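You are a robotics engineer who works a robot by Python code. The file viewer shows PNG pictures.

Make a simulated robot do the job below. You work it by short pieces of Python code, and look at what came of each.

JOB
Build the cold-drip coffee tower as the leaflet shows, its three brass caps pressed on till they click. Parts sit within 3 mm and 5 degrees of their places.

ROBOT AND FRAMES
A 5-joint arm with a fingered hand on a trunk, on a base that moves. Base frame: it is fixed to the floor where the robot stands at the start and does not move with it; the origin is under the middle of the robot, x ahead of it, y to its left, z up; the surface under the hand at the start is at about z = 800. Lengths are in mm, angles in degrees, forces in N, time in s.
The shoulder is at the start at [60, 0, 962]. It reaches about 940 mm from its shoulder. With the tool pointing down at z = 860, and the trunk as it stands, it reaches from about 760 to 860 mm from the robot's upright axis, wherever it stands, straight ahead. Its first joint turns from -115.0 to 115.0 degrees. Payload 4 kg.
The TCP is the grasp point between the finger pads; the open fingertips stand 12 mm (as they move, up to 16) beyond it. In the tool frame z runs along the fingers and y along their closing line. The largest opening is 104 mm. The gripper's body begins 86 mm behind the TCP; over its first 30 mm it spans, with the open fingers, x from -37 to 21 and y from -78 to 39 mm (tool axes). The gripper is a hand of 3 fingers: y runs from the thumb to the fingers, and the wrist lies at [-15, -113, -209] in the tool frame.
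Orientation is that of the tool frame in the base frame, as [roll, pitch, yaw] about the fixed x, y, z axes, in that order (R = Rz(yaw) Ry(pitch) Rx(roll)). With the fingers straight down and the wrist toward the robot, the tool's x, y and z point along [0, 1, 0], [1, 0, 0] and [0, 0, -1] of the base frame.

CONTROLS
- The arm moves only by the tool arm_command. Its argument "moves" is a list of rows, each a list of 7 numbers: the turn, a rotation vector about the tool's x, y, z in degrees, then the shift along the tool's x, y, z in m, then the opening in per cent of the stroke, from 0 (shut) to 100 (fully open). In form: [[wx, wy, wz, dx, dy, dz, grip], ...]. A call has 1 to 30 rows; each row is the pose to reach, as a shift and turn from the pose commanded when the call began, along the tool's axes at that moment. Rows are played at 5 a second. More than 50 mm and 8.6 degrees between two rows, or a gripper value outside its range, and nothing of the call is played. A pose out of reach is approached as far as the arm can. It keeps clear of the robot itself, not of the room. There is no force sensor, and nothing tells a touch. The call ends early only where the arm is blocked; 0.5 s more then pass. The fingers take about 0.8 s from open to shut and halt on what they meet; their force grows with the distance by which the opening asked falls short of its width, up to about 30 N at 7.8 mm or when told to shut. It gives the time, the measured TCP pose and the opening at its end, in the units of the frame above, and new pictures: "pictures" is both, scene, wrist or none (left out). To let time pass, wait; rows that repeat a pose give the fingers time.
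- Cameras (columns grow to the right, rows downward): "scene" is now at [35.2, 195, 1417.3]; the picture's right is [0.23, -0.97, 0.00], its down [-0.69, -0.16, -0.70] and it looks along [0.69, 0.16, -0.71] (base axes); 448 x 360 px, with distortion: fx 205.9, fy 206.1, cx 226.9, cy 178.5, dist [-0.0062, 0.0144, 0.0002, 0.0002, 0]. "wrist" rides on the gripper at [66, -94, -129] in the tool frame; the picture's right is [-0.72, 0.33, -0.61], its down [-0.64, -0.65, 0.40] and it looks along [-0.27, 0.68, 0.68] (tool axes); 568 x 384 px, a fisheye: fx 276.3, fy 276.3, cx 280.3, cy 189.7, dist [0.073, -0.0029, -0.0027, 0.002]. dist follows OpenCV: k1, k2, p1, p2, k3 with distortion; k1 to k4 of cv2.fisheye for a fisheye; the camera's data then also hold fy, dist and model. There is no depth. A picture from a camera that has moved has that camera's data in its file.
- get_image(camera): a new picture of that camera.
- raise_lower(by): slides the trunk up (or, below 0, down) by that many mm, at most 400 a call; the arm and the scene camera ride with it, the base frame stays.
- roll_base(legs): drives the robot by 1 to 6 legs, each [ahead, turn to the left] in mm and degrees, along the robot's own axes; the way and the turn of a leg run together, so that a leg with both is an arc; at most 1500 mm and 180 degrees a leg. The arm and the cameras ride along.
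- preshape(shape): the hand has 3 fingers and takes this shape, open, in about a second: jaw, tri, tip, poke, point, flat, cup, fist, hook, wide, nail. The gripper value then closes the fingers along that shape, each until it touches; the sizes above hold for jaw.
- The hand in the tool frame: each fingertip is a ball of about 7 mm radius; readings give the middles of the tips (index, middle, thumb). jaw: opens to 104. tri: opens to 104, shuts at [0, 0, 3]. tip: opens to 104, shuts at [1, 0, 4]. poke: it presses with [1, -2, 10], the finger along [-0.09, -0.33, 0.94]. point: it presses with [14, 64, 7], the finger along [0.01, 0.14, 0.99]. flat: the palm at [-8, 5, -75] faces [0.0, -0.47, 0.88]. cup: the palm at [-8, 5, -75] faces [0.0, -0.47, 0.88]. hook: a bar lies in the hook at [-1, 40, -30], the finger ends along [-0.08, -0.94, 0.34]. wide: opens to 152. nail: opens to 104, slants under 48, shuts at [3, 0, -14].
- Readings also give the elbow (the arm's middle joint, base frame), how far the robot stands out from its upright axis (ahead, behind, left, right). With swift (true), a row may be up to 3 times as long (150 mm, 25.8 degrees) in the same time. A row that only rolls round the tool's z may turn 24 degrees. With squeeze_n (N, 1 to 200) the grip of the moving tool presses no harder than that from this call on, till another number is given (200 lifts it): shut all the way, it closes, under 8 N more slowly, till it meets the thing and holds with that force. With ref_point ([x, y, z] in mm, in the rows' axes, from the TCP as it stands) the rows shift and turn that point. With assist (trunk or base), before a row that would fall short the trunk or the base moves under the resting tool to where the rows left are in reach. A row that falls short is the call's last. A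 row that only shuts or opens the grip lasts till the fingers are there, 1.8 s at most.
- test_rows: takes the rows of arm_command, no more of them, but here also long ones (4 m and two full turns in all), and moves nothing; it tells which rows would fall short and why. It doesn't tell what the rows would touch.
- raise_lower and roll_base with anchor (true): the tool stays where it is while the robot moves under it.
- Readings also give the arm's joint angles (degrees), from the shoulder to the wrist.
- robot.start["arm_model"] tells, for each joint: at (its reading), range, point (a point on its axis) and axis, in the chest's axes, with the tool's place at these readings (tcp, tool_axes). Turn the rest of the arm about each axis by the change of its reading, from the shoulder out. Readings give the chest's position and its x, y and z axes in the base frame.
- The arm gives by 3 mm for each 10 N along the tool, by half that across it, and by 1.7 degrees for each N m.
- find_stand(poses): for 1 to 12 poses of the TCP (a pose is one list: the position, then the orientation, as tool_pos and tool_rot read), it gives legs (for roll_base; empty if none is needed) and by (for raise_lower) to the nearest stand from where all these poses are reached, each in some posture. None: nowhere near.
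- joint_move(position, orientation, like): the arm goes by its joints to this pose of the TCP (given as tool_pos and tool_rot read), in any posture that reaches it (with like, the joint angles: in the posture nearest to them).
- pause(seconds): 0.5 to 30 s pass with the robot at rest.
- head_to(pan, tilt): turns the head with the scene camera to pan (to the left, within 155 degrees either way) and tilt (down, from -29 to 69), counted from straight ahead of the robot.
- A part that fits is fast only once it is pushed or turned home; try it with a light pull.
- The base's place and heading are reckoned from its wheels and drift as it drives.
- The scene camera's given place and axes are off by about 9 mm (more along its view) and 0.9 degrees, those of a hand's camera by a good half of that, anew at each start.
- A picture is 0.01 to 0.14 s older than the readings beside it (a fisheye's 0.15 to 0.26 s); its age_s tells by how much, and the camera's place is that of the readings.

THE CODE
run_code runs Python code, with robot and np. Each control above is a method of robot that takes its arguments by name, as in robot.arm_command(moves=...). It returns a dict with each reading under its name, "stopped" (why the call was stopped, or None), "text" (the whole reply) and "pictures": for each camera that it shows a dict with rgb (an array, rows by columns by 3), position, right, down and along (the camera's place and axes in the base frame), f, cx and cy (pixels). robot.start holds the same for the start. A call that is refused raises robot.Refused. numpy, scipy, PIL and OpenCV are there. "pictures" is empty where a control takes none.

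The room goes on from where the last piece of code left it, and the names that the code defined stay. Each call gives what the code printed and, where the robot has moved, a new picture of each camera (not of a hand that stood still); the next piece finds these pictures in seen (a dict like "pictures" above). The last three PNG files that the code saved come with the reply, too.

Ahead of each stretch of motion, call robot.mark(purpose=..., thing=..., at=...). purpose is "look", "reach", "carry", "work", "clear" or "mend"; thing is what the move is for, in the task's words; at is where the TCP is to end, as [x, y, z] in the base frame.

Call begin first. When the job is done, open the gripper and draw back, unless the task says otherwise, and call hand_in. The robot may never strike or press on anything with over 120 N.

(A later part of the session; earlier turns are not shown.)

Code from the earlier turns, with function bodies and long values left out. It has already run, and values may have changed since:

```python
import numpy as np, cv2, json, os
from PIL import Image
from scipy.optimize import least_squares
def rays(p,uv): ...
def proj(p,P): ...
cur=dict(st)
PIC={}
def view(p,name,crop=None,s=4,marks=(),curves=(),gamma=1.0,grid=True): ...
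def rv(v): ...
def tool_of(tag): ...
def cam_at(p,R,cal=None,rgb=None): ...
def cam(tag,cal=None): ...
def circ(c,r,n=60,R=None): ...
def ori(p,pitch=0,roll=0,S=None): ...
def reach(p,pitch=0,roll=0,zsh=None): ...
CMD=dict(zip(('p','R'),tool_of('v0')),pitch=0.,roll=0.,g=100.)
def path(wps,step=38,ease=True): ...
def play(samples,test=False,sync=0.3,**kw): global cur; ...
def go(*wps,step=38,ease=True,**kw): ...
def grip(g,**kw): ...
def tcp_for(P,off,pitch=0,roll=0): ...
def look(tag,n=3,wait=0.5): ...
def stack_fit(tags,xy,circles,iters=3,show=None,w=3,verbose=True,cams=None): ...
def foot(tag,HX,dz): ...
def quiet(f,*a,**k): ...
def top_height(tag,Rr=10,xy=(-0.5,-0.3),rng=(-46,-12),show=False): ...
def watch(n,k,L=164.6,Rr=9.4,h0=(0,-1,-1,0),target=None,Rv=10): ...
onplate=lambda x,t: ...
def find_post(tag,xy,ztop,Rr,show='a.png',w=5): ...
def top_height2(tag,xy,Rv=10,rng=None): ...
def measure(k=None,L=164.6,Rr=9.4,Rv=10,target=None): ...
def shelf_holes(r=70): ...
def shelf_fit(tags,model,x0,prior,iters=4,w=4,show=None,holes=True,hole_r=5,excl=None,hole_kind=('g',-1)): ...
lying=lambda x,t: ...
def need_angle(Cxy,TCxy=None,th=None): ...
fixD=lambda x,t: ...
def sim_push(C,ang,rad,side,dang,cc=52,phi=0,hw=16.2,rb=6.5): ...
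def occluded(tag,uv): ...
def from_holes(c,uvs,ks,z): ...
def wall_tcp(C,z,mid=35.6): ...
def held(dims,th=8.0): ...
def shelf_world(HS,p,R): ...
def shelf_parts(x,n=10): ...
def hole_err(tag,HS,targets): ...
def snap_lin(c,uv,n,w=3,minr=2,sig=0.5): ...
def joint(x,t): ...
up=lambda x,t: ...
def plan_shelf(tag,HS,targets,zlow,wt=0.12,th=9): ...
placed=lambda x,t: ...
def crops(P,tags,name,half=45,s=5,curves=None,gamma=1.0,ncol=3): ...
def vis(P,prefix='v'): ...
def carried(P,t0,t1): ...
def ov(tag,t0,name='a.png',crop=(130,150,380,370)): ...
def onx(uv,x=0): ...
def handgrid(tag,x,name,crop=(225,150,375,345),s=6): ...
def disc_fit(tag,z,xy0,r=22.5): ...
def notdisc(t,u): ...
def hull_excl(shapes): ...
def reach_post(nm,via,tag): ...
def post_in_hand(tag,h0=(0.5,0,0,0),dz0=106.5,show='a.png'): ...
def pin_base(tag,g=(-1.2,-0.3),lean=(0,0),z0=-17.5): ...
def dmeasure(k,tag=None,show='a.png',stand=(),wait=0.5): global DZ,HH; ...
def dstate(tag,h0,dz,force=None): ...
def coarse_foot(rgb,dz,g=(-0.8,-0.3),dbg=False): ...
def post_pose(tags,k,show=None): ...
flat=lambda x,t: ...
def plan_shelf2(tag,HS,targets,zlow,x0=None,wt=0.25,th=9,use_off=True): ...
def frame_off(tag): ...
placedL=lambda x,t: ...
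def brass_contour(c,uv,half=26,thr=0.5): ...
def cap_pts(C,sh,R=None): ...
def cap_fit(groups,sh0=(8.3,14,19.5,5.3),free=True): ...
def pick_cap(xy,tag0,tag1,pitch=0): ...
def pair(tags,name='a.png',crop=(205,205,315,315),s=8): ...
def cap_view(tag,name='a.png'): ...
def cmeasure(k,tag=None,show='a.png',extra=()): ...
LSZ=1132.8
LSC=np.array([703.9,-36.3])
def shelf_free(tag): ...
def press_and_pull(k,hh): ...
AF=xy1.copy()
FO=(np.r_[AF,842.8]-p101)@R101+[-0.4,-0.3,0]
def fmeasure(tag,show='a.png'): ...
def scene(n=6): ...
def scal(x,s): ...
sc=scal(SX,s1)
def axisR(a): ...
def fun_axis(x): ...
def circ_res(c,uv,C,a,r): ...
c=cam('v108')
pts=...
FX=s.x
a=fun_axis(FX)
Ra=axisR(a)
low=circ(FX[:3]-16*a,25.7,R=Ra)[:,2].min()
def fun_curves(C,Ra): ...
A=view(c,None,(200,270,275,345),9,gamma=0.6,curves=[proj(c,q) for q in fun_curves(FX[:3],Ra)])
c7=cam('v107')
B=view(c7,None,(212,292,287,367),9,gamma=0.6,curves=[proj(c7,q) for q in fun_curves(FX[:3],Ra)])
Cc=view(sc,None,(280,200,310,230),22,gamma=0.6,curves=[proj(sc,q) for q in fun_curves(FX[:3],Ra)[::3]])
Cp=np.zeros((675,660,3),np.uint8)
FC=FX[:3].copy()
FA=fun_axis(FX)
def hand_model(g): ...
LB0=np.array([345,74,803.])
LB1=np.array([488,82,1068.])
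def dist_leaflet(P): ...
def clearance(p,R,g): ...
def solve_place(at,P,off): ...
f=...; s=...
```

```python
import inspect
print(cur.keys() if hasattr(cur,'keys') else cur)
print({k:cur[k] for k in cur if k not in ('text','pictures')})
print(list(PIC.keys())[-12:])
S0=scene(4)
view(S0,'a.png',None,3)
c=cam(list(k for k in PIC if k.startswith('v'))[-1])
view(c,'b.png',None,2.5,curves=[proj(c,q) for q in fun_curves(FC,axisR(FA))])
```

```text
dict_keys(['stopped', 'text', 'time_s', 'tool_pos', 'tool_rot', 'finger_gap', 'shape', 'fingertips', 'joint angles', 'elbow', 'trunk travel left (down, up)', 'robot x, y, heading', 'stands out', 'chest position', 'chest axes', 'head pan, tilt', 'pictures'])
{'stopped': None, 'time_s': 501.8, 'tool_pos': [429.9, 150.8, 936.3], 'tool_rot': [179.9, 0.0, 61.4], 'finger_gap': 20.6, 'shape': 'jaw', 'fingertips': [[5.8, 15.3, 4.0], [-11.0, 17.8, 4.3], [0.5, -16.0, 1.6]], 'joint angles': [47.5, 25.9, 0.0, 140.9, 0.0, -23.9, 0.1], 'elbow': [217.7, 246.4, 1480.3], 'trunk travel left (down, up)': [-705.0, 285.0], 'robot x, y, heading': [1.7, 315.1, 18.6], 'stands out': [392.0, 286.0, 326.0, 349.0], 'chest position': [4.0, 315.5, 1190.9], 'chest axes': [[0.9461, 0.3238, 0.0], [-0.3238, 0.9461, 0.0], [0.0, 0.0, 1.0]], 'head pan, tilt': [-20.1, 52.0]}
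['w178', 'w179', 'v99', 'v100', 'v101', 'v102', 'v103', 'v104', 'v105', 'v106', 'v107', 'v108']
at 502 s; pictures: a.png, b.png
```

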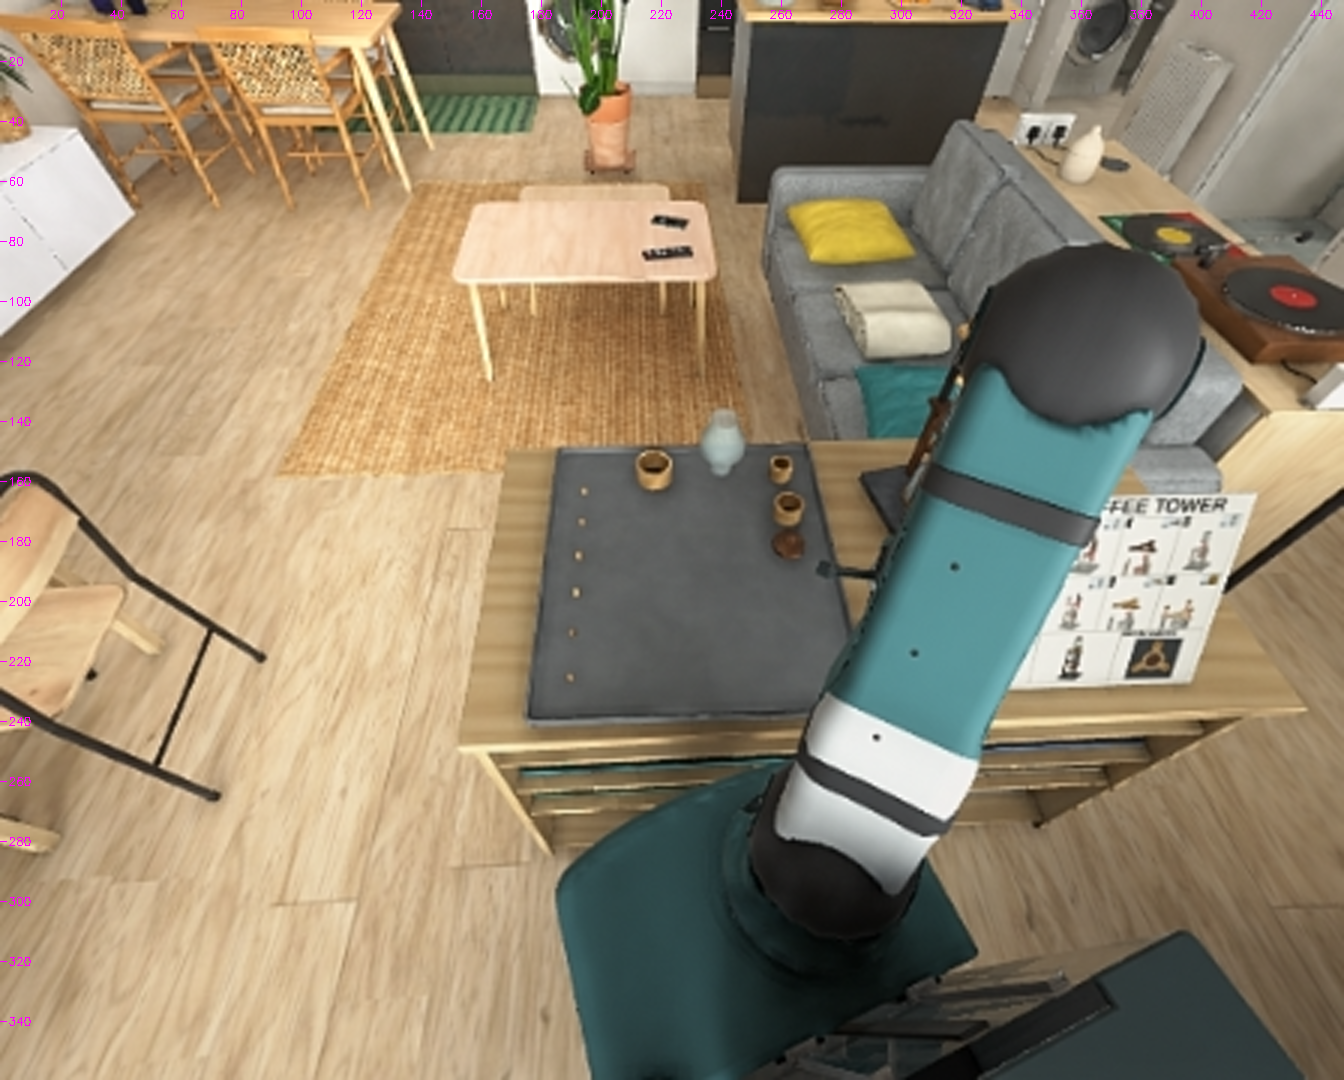

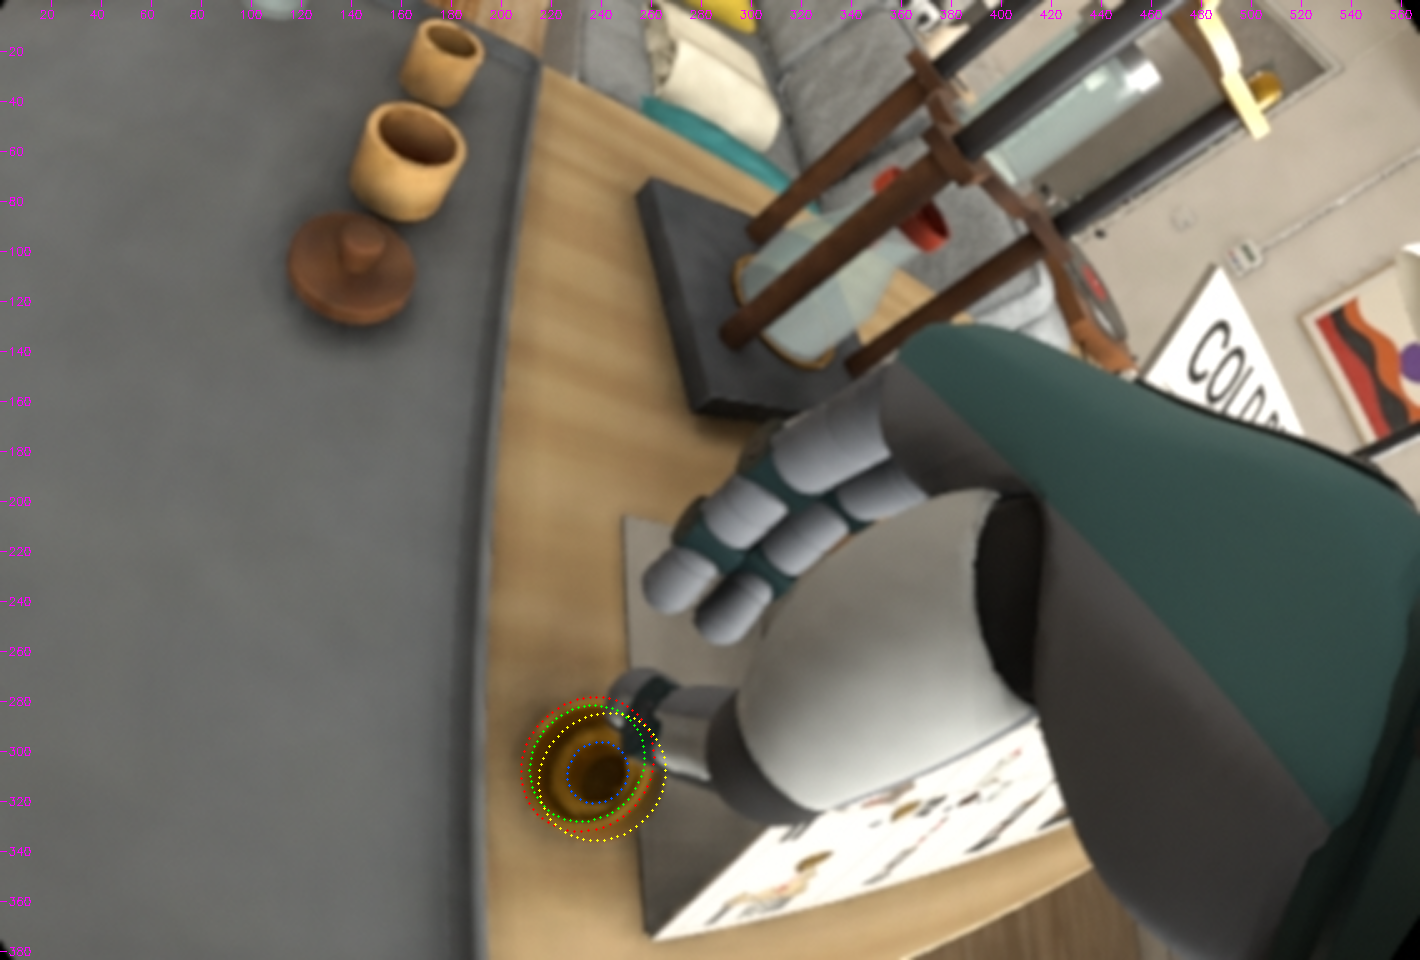

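```python
B=FC-8*FA
def grasp_for(roll,B=B,FA=FA,off=(-2,0,3.6)):
    f=lambda x:[ori(tcp_for(B,off,x[0],roll),x[0],roll)[:,1]@FA]
    pt=least_squares(f,[0.]).x[0]; p=tcp_for(B,off,pt,roll); return p,pt,ori(p,pt,roll)
for ro in (-15,-20,-23,-25,-28,-32):
    p,pt,R=grasp_for(ro); at=R.T@FA
    pl=solve_place(at,np.r_[LSC,LSZ+8],(-2,0,3.6))
    print(ro,round(pt,1),p.round(1),clearance(p,R,68),'at',at.round(2),'beta',np.degrees(np.arccos(-at[2])).round(1),'reach',reach(p,pt,ro).round(),'place',pl.round(1))
ro=-23
p,pt,R=grasp_for(ro)
pre=p-45*R[:,2]
for x in path([dict(p=pre,pitch=pt,roll=ro,g=68)])+[np.r_[p-d*R[:,2],pt,ro,68] for d in (35,25,15,8,0)]:
    print(x.round(1),clearance(x[:3],ori(x[:3],x[3],x[4]),x[5]),reach(x[:3],x[3],x[4]).round())
for d in (70,55,45,30,15,0):
    q=p-d*R[:,2]; c=cam_at(q,ori(q,pt,ro)); print(d,proj(c,FC).round(), proj(c,circ(FC,25.8,8,R=axisR(FA))).round().tolist())
play(path([dict(p=pre,pitch=pt,roll=ro,g=68),dict(p=p)]),test=True)
```

```text
-15 4.5 [411.2 114.8 831. ] {'table': np.float64(14.3), 'leaf': np.float64(12.4), 'tray': np.float64(13.1), 'funnel': np.float64(10.0)} at [ 0.65  0.   -0.76] beta 40.6 reach 327.0 place [15.6 54.9]
-20 -0.2 [411.3 114.9 831. ] {'table': np.float64(13.6), 'leaf': np.float64(17.9), 'tray': np.float64(18.1), 'funnel': np.float64(10.0)} at [ 0.63  0.   -0.78] beta 38.7 reach 338.0 place [14.4 53.1]
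-23 -3.1 [411.4 114.9 830.9] {'table': np.float64(11.1), 'leaf': np.float64(18.9), 'tray': np.float64(20.9), 'funnel': np.float64(10.0)} at [ 0.61  0.   -0.79] beta 37.7 reach 345.0 place [13.8 52.1]
-25 -5.0 [411.4 114.9 830.9] {'table': np.float64(9.5), 'leaf': np.float64(19.9), 'tray': np.float64(22.8), 'funnel': np.float64(10.1)} at [ 0.6  0.  -0.8] beta 37.1 reach 351.0 place [13.4 51.5]
-28 -8.0 [411.4 115.  830.8] {'table': np.float64(7.0), 'leaf': np.float64(22.1), 'tray': np.float64(25.8), 'funnel': np.float64(10.1)} at [ 0.59  0.   -0.81] beta 36.3 reach 360.0 place [12.9 50.7]
-32 -12.1 [411.5 115.  830.8] {'table': np.float64(3.9), 'leaf': np.float64(25.6), 'tray': np.float64(24.0), 'funnel': np.float64(10.1)} at [ 0.58  0.   -0.81] beta 35.5 reach 373.0 place [12.4 49.8]
[429.  147.9 930.1  -0.3  -1.9  24. ] {'table': np.float64(115.1), 'leaf': np.float64(25.5), 'tray': np.float64(99.3), 'funnel': np.float64(76.9)} 305.0
[426.9 143.5 920.   -0.8  -5.8  32. ] {'table': np.float64(104.5), 'leaf': np.float64(22.5), 'tray': np.float64(89.2), 'funnel': np.float64(66.9)} 309.0
[423.8 136.9 904.9  -1.5 -11.5  44. ] {'table': np.float64(88.4), 'leaf': np.float64(19.9), 'tray': np.float64(74.5), 'funnel': np.float64(52.8)} 316.0
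[420.7 130.2 889.8  -2.3 -17.2  56. ] {'table': np.float64(71.8), 'leaf': np.float64(20.2), 'tray': np.float64(60.6), 'funnel': np.float64(40.1)} 323.0
[418.6 125.8 879.7  -2.8 -21.1  64. ] {'table': np.float64(60.6), 'leaf': np.float64(21.9), 'tray': np.float64(52.1), 'funnel': np.float64(32.7)} 328.0
[417.5 123.5 874.6  -3.1 -23.   68. ] {'table': np.float64(54.9), 'leaf': np.float64(23.1), 'tray': np.float64(48.1), 'funnel': np.float64(29.6)} 330.0
[416.2 121.6 864.9  -3.1 -23.   68. ] {'table': np.float64(45.1), 'leaf': np.float64(23.1), 'tray': np.float64(41.7), 'funnel': np.float64(22.1)} 333.0
[414.8 119.7 855.2  -3.1 -23.   68. ] {'table': np.float64(35.4), 'leaf': np.float64(22.9), 'tray': np.float64(34.7), 'funnel': np.float64(16.0)} 336.0
[413.4 117.8 845.5  -3.1 -23.   68. ] {'table': np.float64(25.7), 'leaf': np.float64(21.0), 'tray': np.float64(27.8), 'funnel': np.float64(11.8)} 340.0
[412.5 116.5 838.7  -3.1 -23.   68. ] {'table': np.float64(18.9), 'leaf': np.float64(19.9), 'tray': np.float64(23.9), 'funnel': np.float64(9.9)} 342.0
[411.4 114.9 830.9  -3.1 -23.   68. ] {'table': np.float64(11.1), 'leaf': np.float64(18.9), 'tray': np.float64(20.9), 'funnel': np.float64(10.0)} 345.0
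70 [[216. 274.]] [[225.0, 247.0], [201.0, 251.0], [185.0, 268.0], [185.0, 290.0], [205.0, 305.0], [233.0, 301.0], [249.0, 281.0], [244.0, 259.0]]
55 [[225. 271.]] [[234.0, 242.0], [209.0, 246.0], [192.0, 264.0], [193.0, 288.0], [215.0, 303.0], [244.0, 298.0], [260.0, 277.0], [255.0, 254.0]]
45 [[231. 268.]] [[240.0, 239.0], [214.0, 243.0], [197.0, 261.0], [198.0, 286.0], [221.0, 302.0], [252.0, 296.0], [268.0, 274.0], [262.0, 251.0]]
30 [[242. 264.]] [[251.0, 233.0], [223.0, 237.0], [205.0, 257.0], [208.0, 283.0], [233.0, 300.0], [265.0, 293.0], [281.0, 270.0], [274.0, 245.0]]
15 [[255. 259.]] [[262.0, 226.0], [233.0, 231.0], [214.0, 252.0], [218.0, 280.0], [246.0, 297.0], [280.0, 290.0], [297.0, 264.0], [288.0, 239.0]]
0 [[269. 253.]] [[275.0, 218.0], [244.0, 224.0], [225.0, 246.0], [230.0, 276.0], [261.0, 294.0], [298.0, 286.0], [314.0, 258.0], [303.0, 231.0]]
every row is in reach
fingertips at the last pose, as now bent (base frame): [[426.0, 116.0, 824.0], [425.0, 100.0, 828.0], [395.0, 118.0, 830.0]]
at 502 s; pictures: scene, wrist
```

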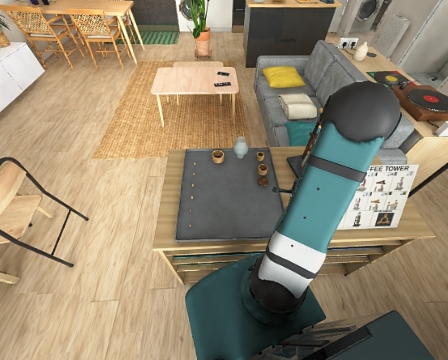

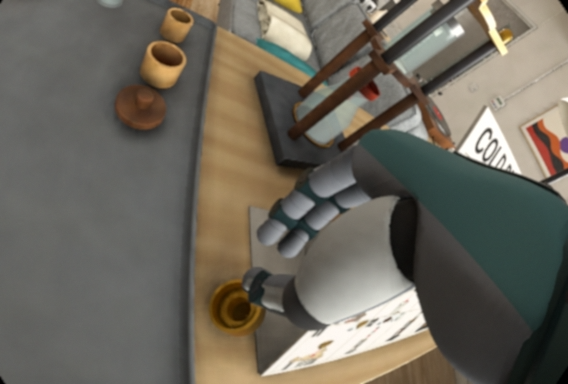

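```python
robot.mark(purpose='mend',thing='amber funnel',at=[float(v) for v in p])
GP=(p.copy(),pt,ro)
go(dict(p=pre,pitch=pt,roll=ro,g=68),sync=0.3,squeeze_n=200)
c=look('v109')
view(c,'a.png',(170,190,330,340),7,gamma=0.7,curves=[proj(c,q) for q in fun_curves(FC,axisR(FA))])
view(c,'b.png',(170,190,330,340),7,gamma=0.7)
```

```text
at [419.  124.1 873.3] err [ 1.47  0.56 -1.35] rot err [-0.15 -0.21  0.05] gap 72.4 stop None t 503.5 chest z 1190.9
at 504 s; pictures: scene, wrist, a.png, b.png
```

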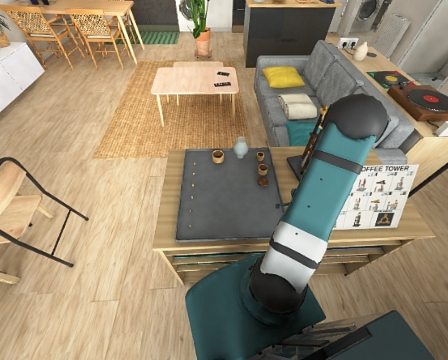

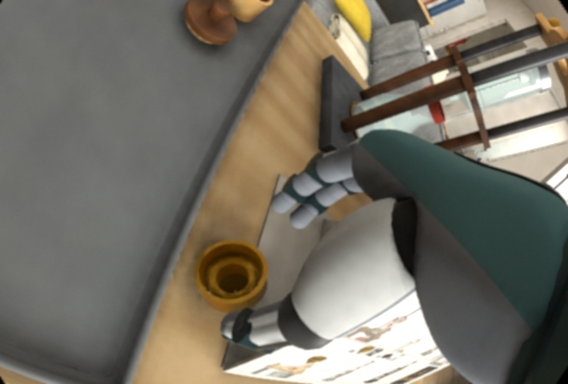

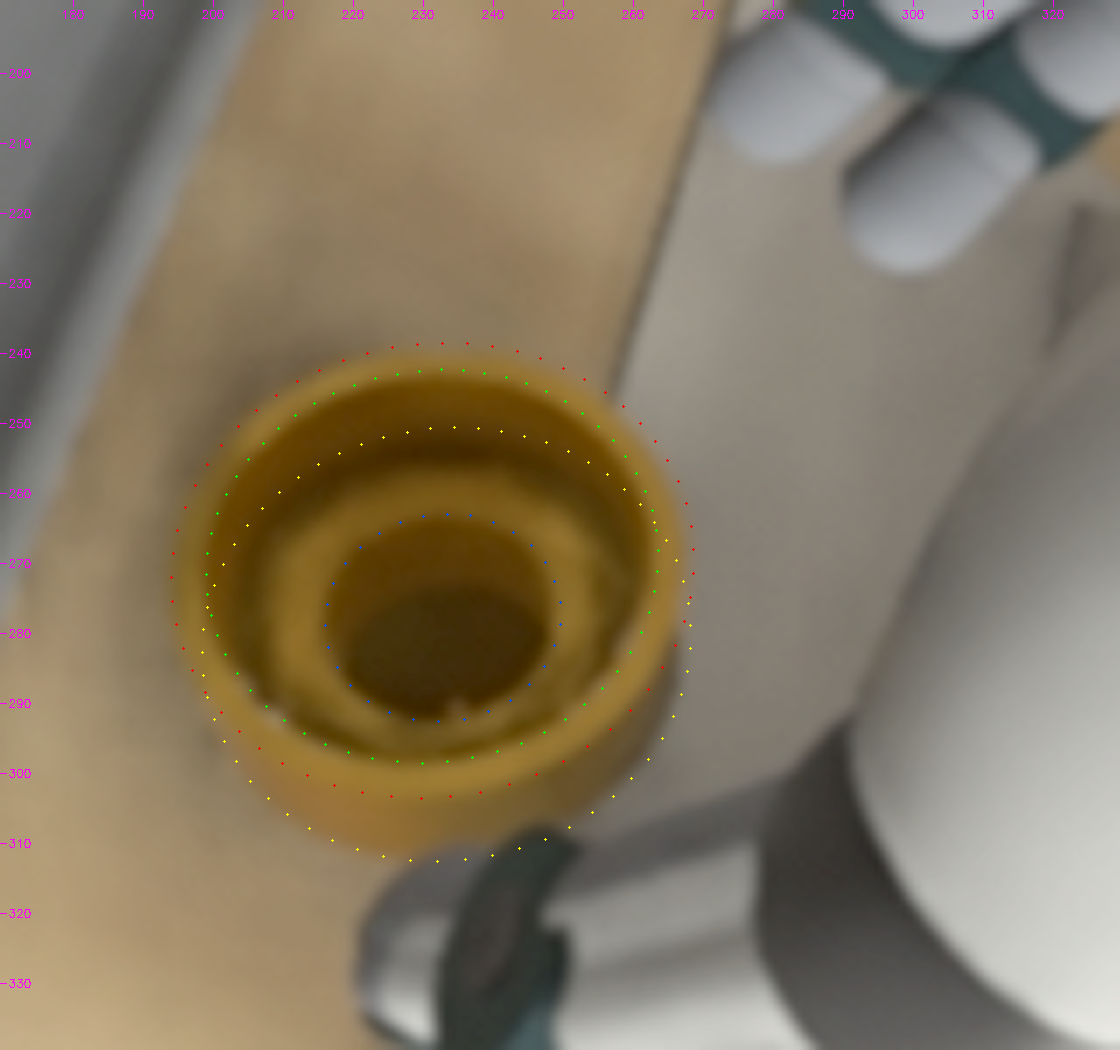

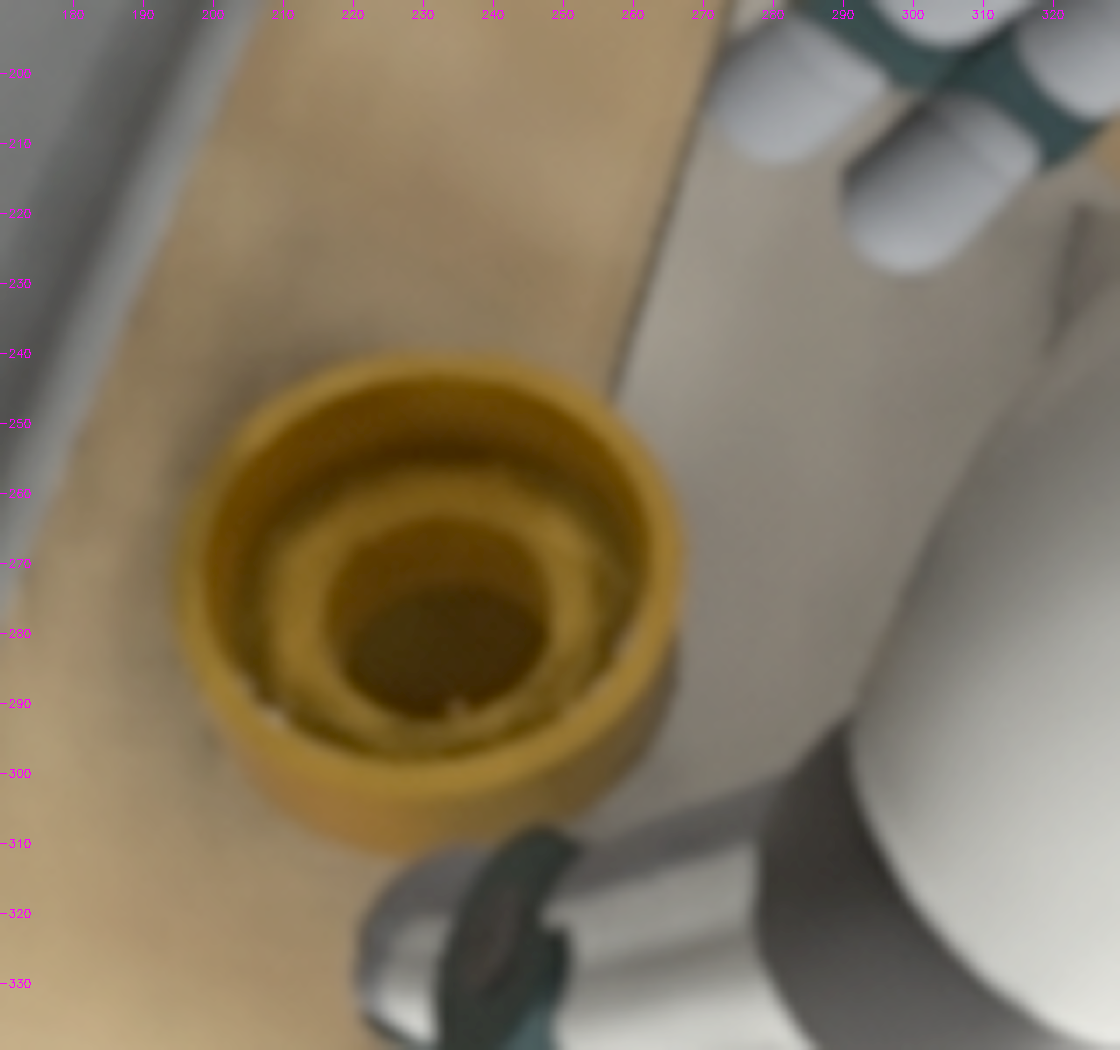

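```python
from scipy.ndimage import map_coordinates
def ring_edges(c,C,Ra,r,n=48,w=2.5,sign=+1,skip=None):
    "edge points (pixel) of a circle: brightness rises outward when sign>0"
    img=c['rgb'].astype(float); G=img[...,0]*0.5+img[...,1]*0.5
    P=circ(C,r,n,R=Ra); U=proj(c,P); U2=proj(c,circ(C,r+0.5,n,R=Ra)); T=np.roll(U,-1,0)-np.roll(U,1,0)
    N=np.stack([T[:,1],-T[:,0]],1); N/=np.linalg.norm(N,axis=1)[:,None]; N*=np.sign(((U2-U)*N).sum(1))[:,None]
    out=[]; ts=np.arange(-w-0.5,w+0.51,0.1)
    for u,nn in zip(U,N):
        if skip is not None and skip(u): continue
        Q=u+ts[:,None]*nn; v=map_coordinates(G,[Q[:,1],Q[:,0]],order=3,mode='nearest'); d=sign*(v[10:]-v[:-10]); k=d.argmax()
        if 0<k<len(d)-1 and d[k]>5: out.append(u+ts[k+5]*nn)
    return np.array(out)
def fun_fit(tags,x0,free_r=False,rr=(22.3,12.2,12.5),skips={},prior=None,cams=None):
    x=np.r_[x0[:5],rr]
    for it in range(3):
        a=fun_axis(x); Ra=axisR(a); E=[]
        for t in tags:
            c=cams[t] if cams else cam(t)
            E.append((c,ring_edges(c,x[:3],Ra,x[5],skip=skips.get(t)),ring_edges(c,x[:3]-x[7]*a,Ra,x[6],32,skip=skips.get(t))))
        def f(y):
            a=fun_axis(y); r=[]
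            for c,e1,e2 in E:
                if len(e1): r+=list(circ_res(c,e1,y[:3],a,y[5]))
                if len(e2): r+=list(circ_res(c,e2,y[:3]-y[7]*a,a,y[6]))
            r+=list((y[5:]-rr)*(0.3 if free_r else 100))
            if prior is not None: r+=list(prior(y))
            return np.array(r)
        s=least_squares(f,x,loss='soft_l1',f_scale=0.3); x=s.x
    sd=np.sqrt(np.diag(np.linalg.inv(s.jac.T@s.jac)))*np.std(s.fun)
    print(tags,x.round(2),'sd',sd.round(2),'rms',np.std(s.fun).round(2),[(len(e[1]),len(e[2])) for e in E]); return x
x0=np.r_[FC,50.5,72]
sk={'v108':lambda u:(u[0]>240 and u[1]<308)}
for tg in (['v109'],['v108'],['v107'],['v108','v109'],['v107','v108','v109']):
    try:
        fun_fit(tg,x0,False,skips=sk)
        if len(tg)>1: xf=fun_fit(tg,x0,True,skips=sk)
    except Exception as e: print(tg,e)
crops(FC,['v107','v108','v109'],'a.png',48,6,curves=fun_curves(xf[:3],axisR(fun_axis(xf))),gamma=0.7)
print([ (t,cam(t)['position'].round()) for t in ['v107','v108','v109']])
```

```text
['v109'] [412.73 116.52 829.68  50.67  72.54  22.3   12.2   12.5 ] sd [0.07 0.2  0.28 0.27 0.35 0.   0.   0.  ] rms 0.19 [(48, 31)]
['v108'] [412.32 116.17 829.18  49.77  72.78  22.3   12.2   12.5 ] sd [0.04 0.23 0.45 0.25 0.37 0.   0.   0.  ] rms 0.15 [(36, 24)]
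['v107'] [411.57 129.29 852.37  44.38  48.18  22.3   12.2   12.5 ] sd [0.19 2.35 3.89 4.78 3.4  0.01 0.01 0.01] rms 0.63 [(19, 8)]
['v108', 'v109'] [412.44 116.96 830.44  50.63  72.31  22.3   12.2   12.5 ] sd [0.05 0.14 0.21 0.26 0.33 0.   0.   0.  ] rms 0.23 [(36, 24), (48, 31)]
['v108', 'v109'] [412.17 117.6  831.53  50.75  72.09  22.15  12.04  11.95] sd [0.08 0.21 0.32 0.28 0.37 0.07 0.04 0.14] rms 0.2 [(36, 25), (48, 31)]
['v107', 'v108', 'v109'] [412.34 117.15 830.79  50.65  72.18  22.3   12.2   12.5 ] sd [0.09 0.26 0.41 0.52 0.65 0.   0.   0.  ] rms 0.47 [(19, 5), (36, 24), (48, 31)]
['v107', 'v108', 'v109'] [411.93 118.17 832.58  50.27  72.11  21.99  11.93  11.94] sd [0.15 0.42 0.66 0.64 0.84 0.15 0.1  0.32] rms 0.45 [(20, 6), (36, 25), (48, 31)]
[('v107', array([ 402.,  265., 1076.])), ('v108', array([ 389.,  243., 1063.])), ('v109', array([369., 225., 990.]))]
at 504 s; pictures: a.png
```

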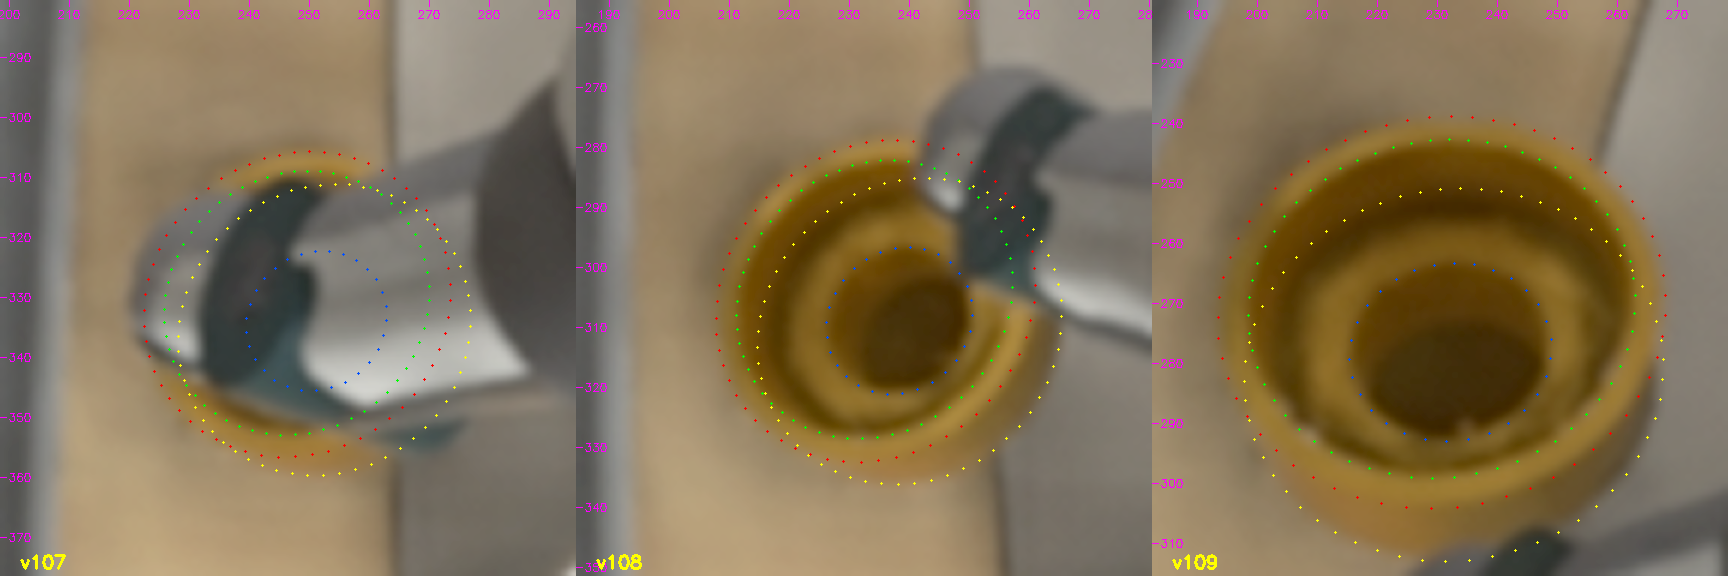

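```python
FC=np.array([412.3,117.4,831.2]); FA=fun_axis([0,0,0,50.7,72.2]); B=FC-7.7*FA
p,pt,R=grasp_for(-23,B,FA); print(p,pt,clearance(p,R,68))
robot.mark(purpose='reach',thing='amber funnel',at=[float(v) for v in p])
go(dict(p=p,pitch=pt,roll=-23,g=66),step=16,sync=0)
c=look('v110')
xf=fun_fit(['v110'],np.r_[FC,50.7,72.2],False,rr=(22.15,12.04,12.0),skips={'v110':lambda u:u[1]>285})
xf2=fun_fit(['v108','v109','v110'],np.r_[FC,50.7,72.2],True,rr=(22.15,12.04,12.0),skips={'v110':lambda u:u[1]>285,**sk})
pp,RR=tool_of('v110')
for x in (xf,xf2):
    a=fun_axis(x); print('band centre in tool',(RR.T@(x[:3]-7.7*a-pp)).round(2),'axis',(RR.T@a).round(3))
print(cur['fingertips'])
view(c,'a.png',(190,170,350,330),7,gamma=0.7,curves=[proj(c,q) for q in fun_curves(xf2[:3],axisR(fun_axis(xf2)))])
```

```text
[411.38 114.33 829.38] -2.5875726865209536 {'table': np.float64(9.9), 'leaf': np.float64(18.8), 'tray': np.float64(20.6), 'funnel': np.float64(10.0)}
at [410.6 112.5 829.1] err [-0.78 -1.83 -0.28] rot err [ 0.01  0.23 -0.02] gap 69.4 stop None t 505.3 chest z 1190.9
['v110'] [412.2  117.51 831.46  50.47  71.52  22.15  12.04  12.  ] sd [0.09 0.21 0.24 0.31 0.38 0.   0.   0.  ] rms 0.22 [(46, 32)]
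['v108', 'v109', 'v110'] [412.27 117.33 831.22  50.78  71.26  22.26  12.07  11.71] sd [0.06 0.12 0.17 0.2  0.28 0.05 0.03 0.1 ] rms 0.2 [(36, 25), (48, 31), (47, 32)]
band centre in tool [0.55 0.57 3.66] axis [ 0.61  0.01 -0.79]
band centre in tool [0.42 0.67 3.9 ] axis [ 0.61  0.01 -0.79]
[[5.6, 40.0, 4.0], [-11.0, 41.2, 4.3], [0.3, -42.8, 2.2]]
at 506 s; pictures: scene, wrist, a.png
```

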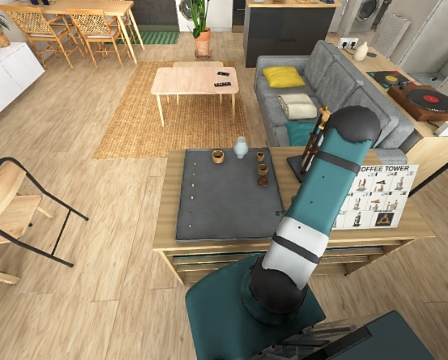

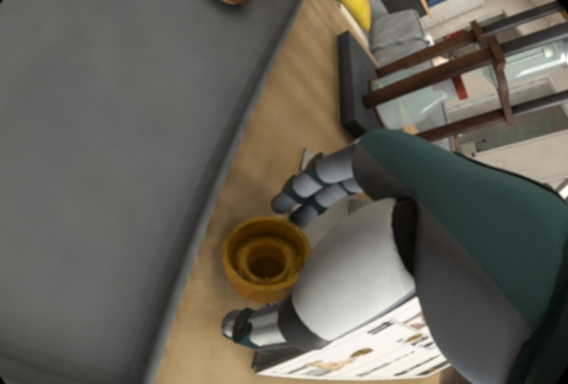

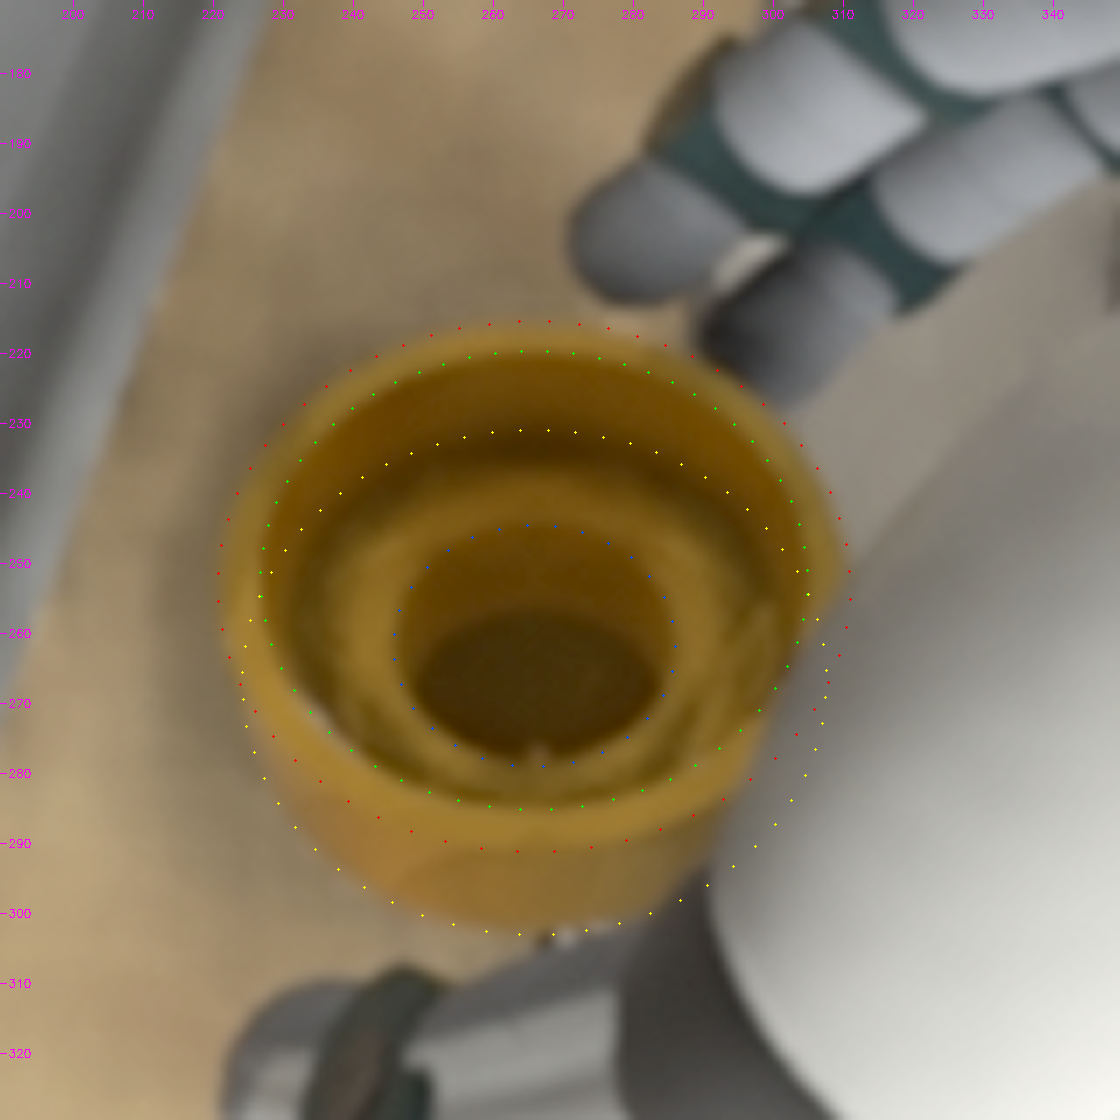

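```python
go(dict(p=CMD['p']+2.3*CMD['R'][:,0]+0.5*CMD['R'][:,1],g=56),sync=0)
grip(32,squeeze_n=15)
print(cur['finger_gap'],cur['fingertips'])
c=look('v111')
print(cur['finger_gap'],cur['fingertips'])
xf=fun_fit(['v111'],xf2,False,rr=(22.2,12.05,11.9),skips={'v111':lambda u:u[1]>285})
pp,RR=tool_of('v111'); a=fun_axis(xf); print('band centre in tool',(RR.T@(xf[:3]-7.7*a-pp)).round(2),'axis',(RR.T@a).round(3))
view(c,'a.png',(190,170,350,330),7,gamma=0.7,curves=[proj(c,q) for q in fun_curves(xf[:3],axisR(fun_axis(xf)))])
```

```text
at [410.5 116.1 829.7] err [-1.87 -0.3   0.87] rot err [ 0.06  0.02 -0.29] gap 57.4 stop None t 506.5 chest z 1190.9
gap 44.9 tips [[5.3, 30.2, 4.4], [-10.8, 29.8, 3.7], [-0.1, -30.4, 3.3]] pos [410.4, 116.2, 829.6] [-175.1, 12.7, 77.1] None
44.9 [[5.3, 30.2, 4.4], [-10.8, 29.8, 3.7], [-0.1, -30.4, 3.3]]
44.3 [[5.5, 29.1, 4.2], [-11.5, 30.3, 4.3], [-0.1, -30.4, 3.3]]
['v111'] [410.26 119.59 831.76  51.4   72.36  22.2   12.05  11.9 ] sd [0.12 0.26 0.29 0.61 0.67 0.   0.   0.  ] rms 0.24 [(30, 28)]
band centre in tool [-1.29 -1.08  3.06] axis [ 0.62  0.   -0.78]
at 508 s; pictures: scene, wrist, a.png
```

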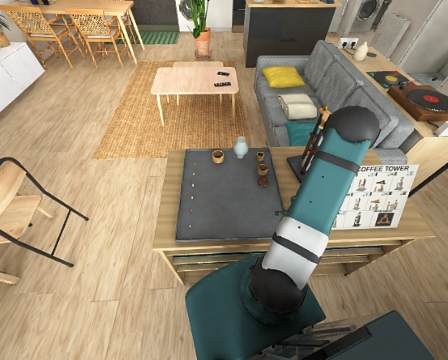

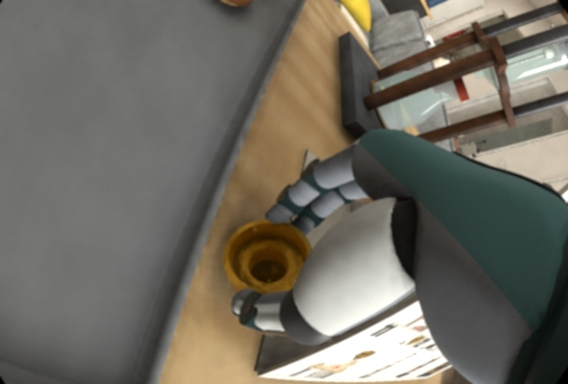

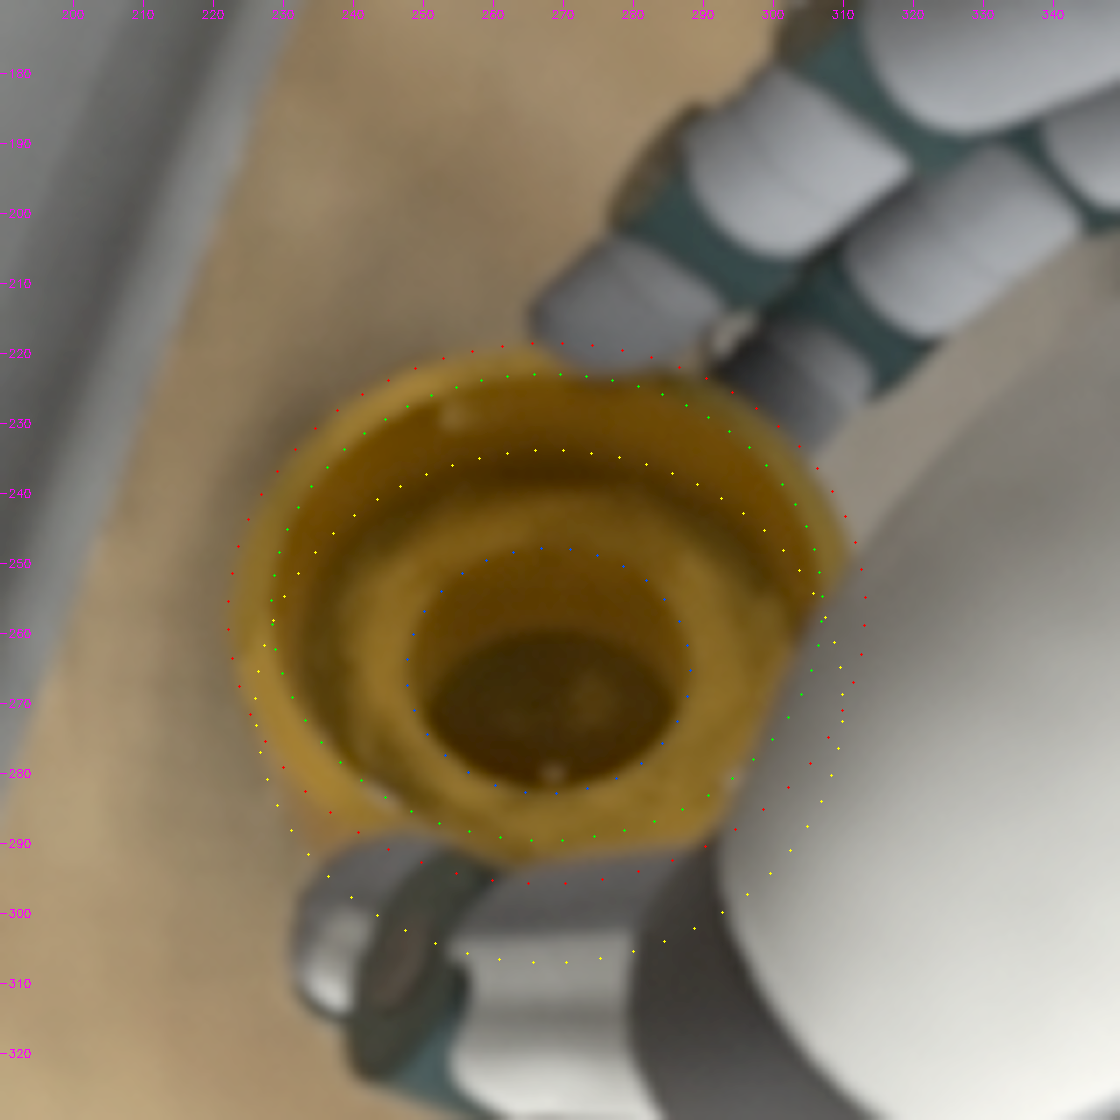

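```python
def inhand(tag,x0,skip=lambda u:u[1]>286,show='a.png'):
    c=cam(tag); pp,RR=tool_of(tag)
    a0=RR@x0[1]; C0=pp+RR@x0[0]
    x=fun_fit([tag],np.r_[C0,np.degrees(np.arccos(a0[2])),np.degrees(np.arctan2(a0[1],a0[0]))],False,rr=(22.2,12.05,11.9),skips={tag:skip})
    a=fun_axis(x); out=(RR.T@(x[:3]-pp),RR.T@a); print('rim in tool',out[0].round(2),'axis',out[1].round(3),'band',(out[0]-7.7*out[1]).round(2),'world axis',a.round(3),cur['finger_gap'],cur['fingertips'])
    view(c,show,(190,170,350,330),6,gamma=0.7,curves=[proj(c,q) for q in fun_curves(x[:3],axisR(a))]); return out
IH=(RR.T@(xf[:3]-pp),RR.T@a)
p0=CMD['p'].copy(); tgt=np.array([445,185,905.])
W=[dict(p=p0+[2,6,28]),dict(p=tgt,pitch=0,roll=-10)]
for x in path(W,step=20): print(x.round(1),clearance(x[:3],ori(x[:3],x[3],x[4]),44),reach(x[:3],x[3],x[4]).round())
robot.mark(purpose='carry',thing='amber funnel',at=[float(LSC[0]),float(LSC[1]),float(LSZ+8)])
go(*W,step=20,sync=0.3)
c=look('v112'); IH=inhand('v112',IH)
```

```text
[412.8 117.7 835.1  -2.6 -23.   32. ] {'table': np.float64(16.6), 'leaf': np.float64(21.9), 'tray': np.float64(22.5), 'funnel': np.float64(-2.0)} 342.0
[413.8 120.5 847.4  -2.6 -23.   32. ] {'table': np.float64(29.0), 'leaf': np.float64(24.2), 'tray': np.float64(28.4), 'funnel': np.float64(1.7)} 337.0
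[417.8 129.5 862.1  -2.3 -21.5  32. ] {'table': np.float64(44.0), 'leaf': np.float64(29.8), 'tray': np.float64(34.5), 'funnel': np.float64(16.4)} 330.0
[424.6 143.3 872.9  -1.7 -18.7  32. ] {'table': np.float64(55.4), 'leaf': np.float64(39.6), 'tray': np.float64(40.2), 'funnel': np.float64(34.2)} 323.0
[431.4 157.2 883.6  -1.1 -15.8  32. ] {'table': np.float64(66.8), 'leaf': np.float64(50.0), 'tray': np.float64(50.8), 'funnel': np.float64(52.5)} 318.0
[438.2 171.1 894.3  -0.6 -12.9  32. ] {'table': np.float64(78.1), 'leaf': np.float64(60.7), 'tray': np.float64(62.1), 'funnel': np.float64(71.0)} 314.0
[442.7 180.4 901.4  -0.2 -11.   32. ] {'table': np.float64(85.6), 'leaf': np.float64(67.9), 'tray': np.float64(69.6), 'funnel': np.float64(83.4)} 311.0
[445. 185. 905.  -0. -10.  32.] {'table': np.float64(89.4), 'leaf': np.float64(71.5), 'tray': np.float64(73.4), 'funnel': np.float64(89.6)} 310.0
at [444.  184.5 906.2] err [-1.  -0.5  1.2] rot err [ 0.04  0.17 -0.07] gap 43.9 stop None t 509.9 chest z 1190.9
['v112'] [443.65 187.62 908.08  38.05  74.96  22.2   12.05  11.9 ] sd [0.08 0.12 0.17 0.28 0.41 0.   0.   0.  ] rms 0.14 [(34, 32)]
rim in tool [ 2.63 -0.93 -2.52] axis [ 0.53 -0.   -0.85] band [-1.46 -0.91  4.01] world axis [0.16 0.59 0.79] 43.9 [[5.5, 29.1, 4.2], [-10.9, 29.3, 4.6], [-1.4, -30.4, 3.2]]
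at 510 s; pictures: scene, wrist, a.png
```

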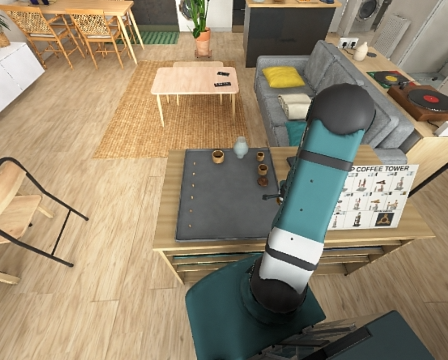

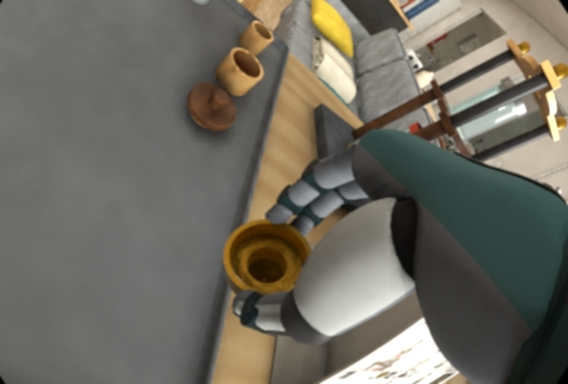

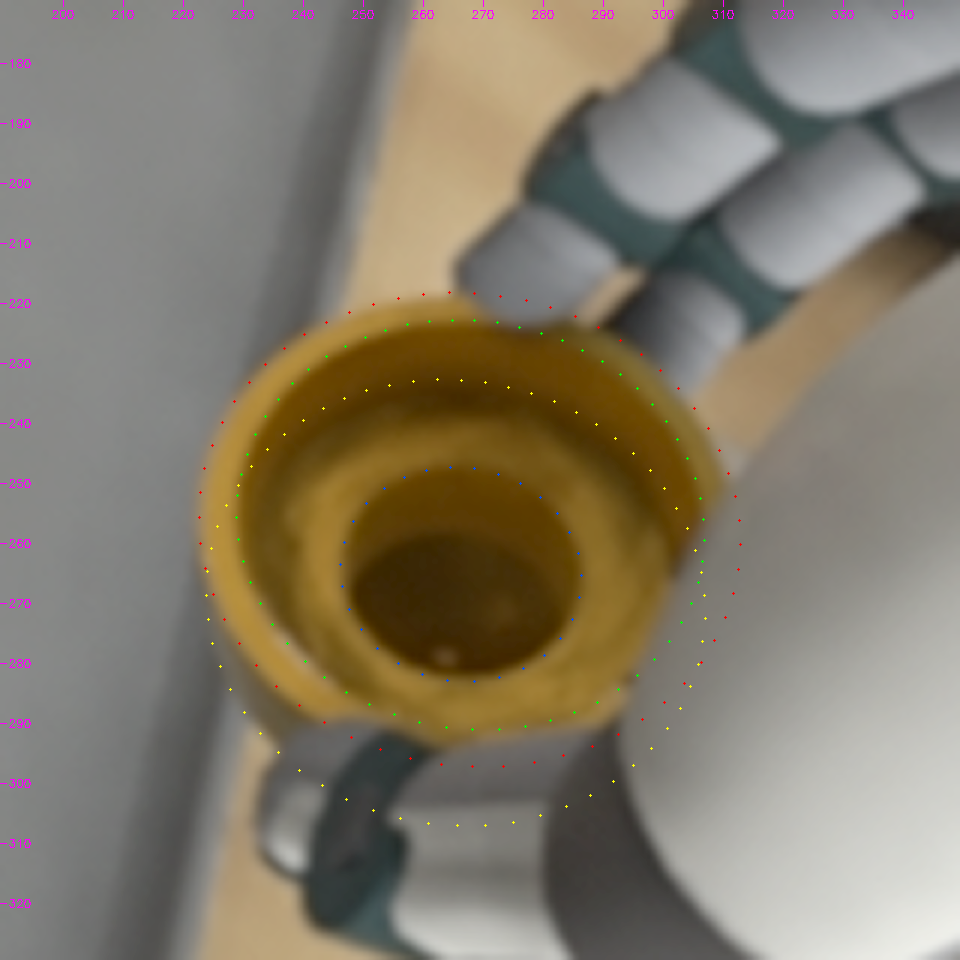

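```python
c=look('v113',wait=1.5); IH=inhand('v113',IH)
print(FO if 'FO' in globals() else None)
```

```text
['v113'] [443.61 187.57 906.69  38.14  74.93  22.2   12.05  11.9 ] sd [0.1  0.17 0.24 0.38 0.56 0.   0.   0.  ] rms 0.19 [(32, 32)]
rim in tool [ 2.51 -0.81 -2.27] axis [ 0.53 -0.   -0.85] band [-1.59 -0.79  4.25] world axis [0.16 0.6  0.79] 43.9 [[5.5, 29.1, 4.2], [-10.9, 29.3, 4.6], [-1.4, -30.4, 3.2]]
[-2.15 -0.57 12.34]
at 512 s; pictures: scene, wrist, a.png
```

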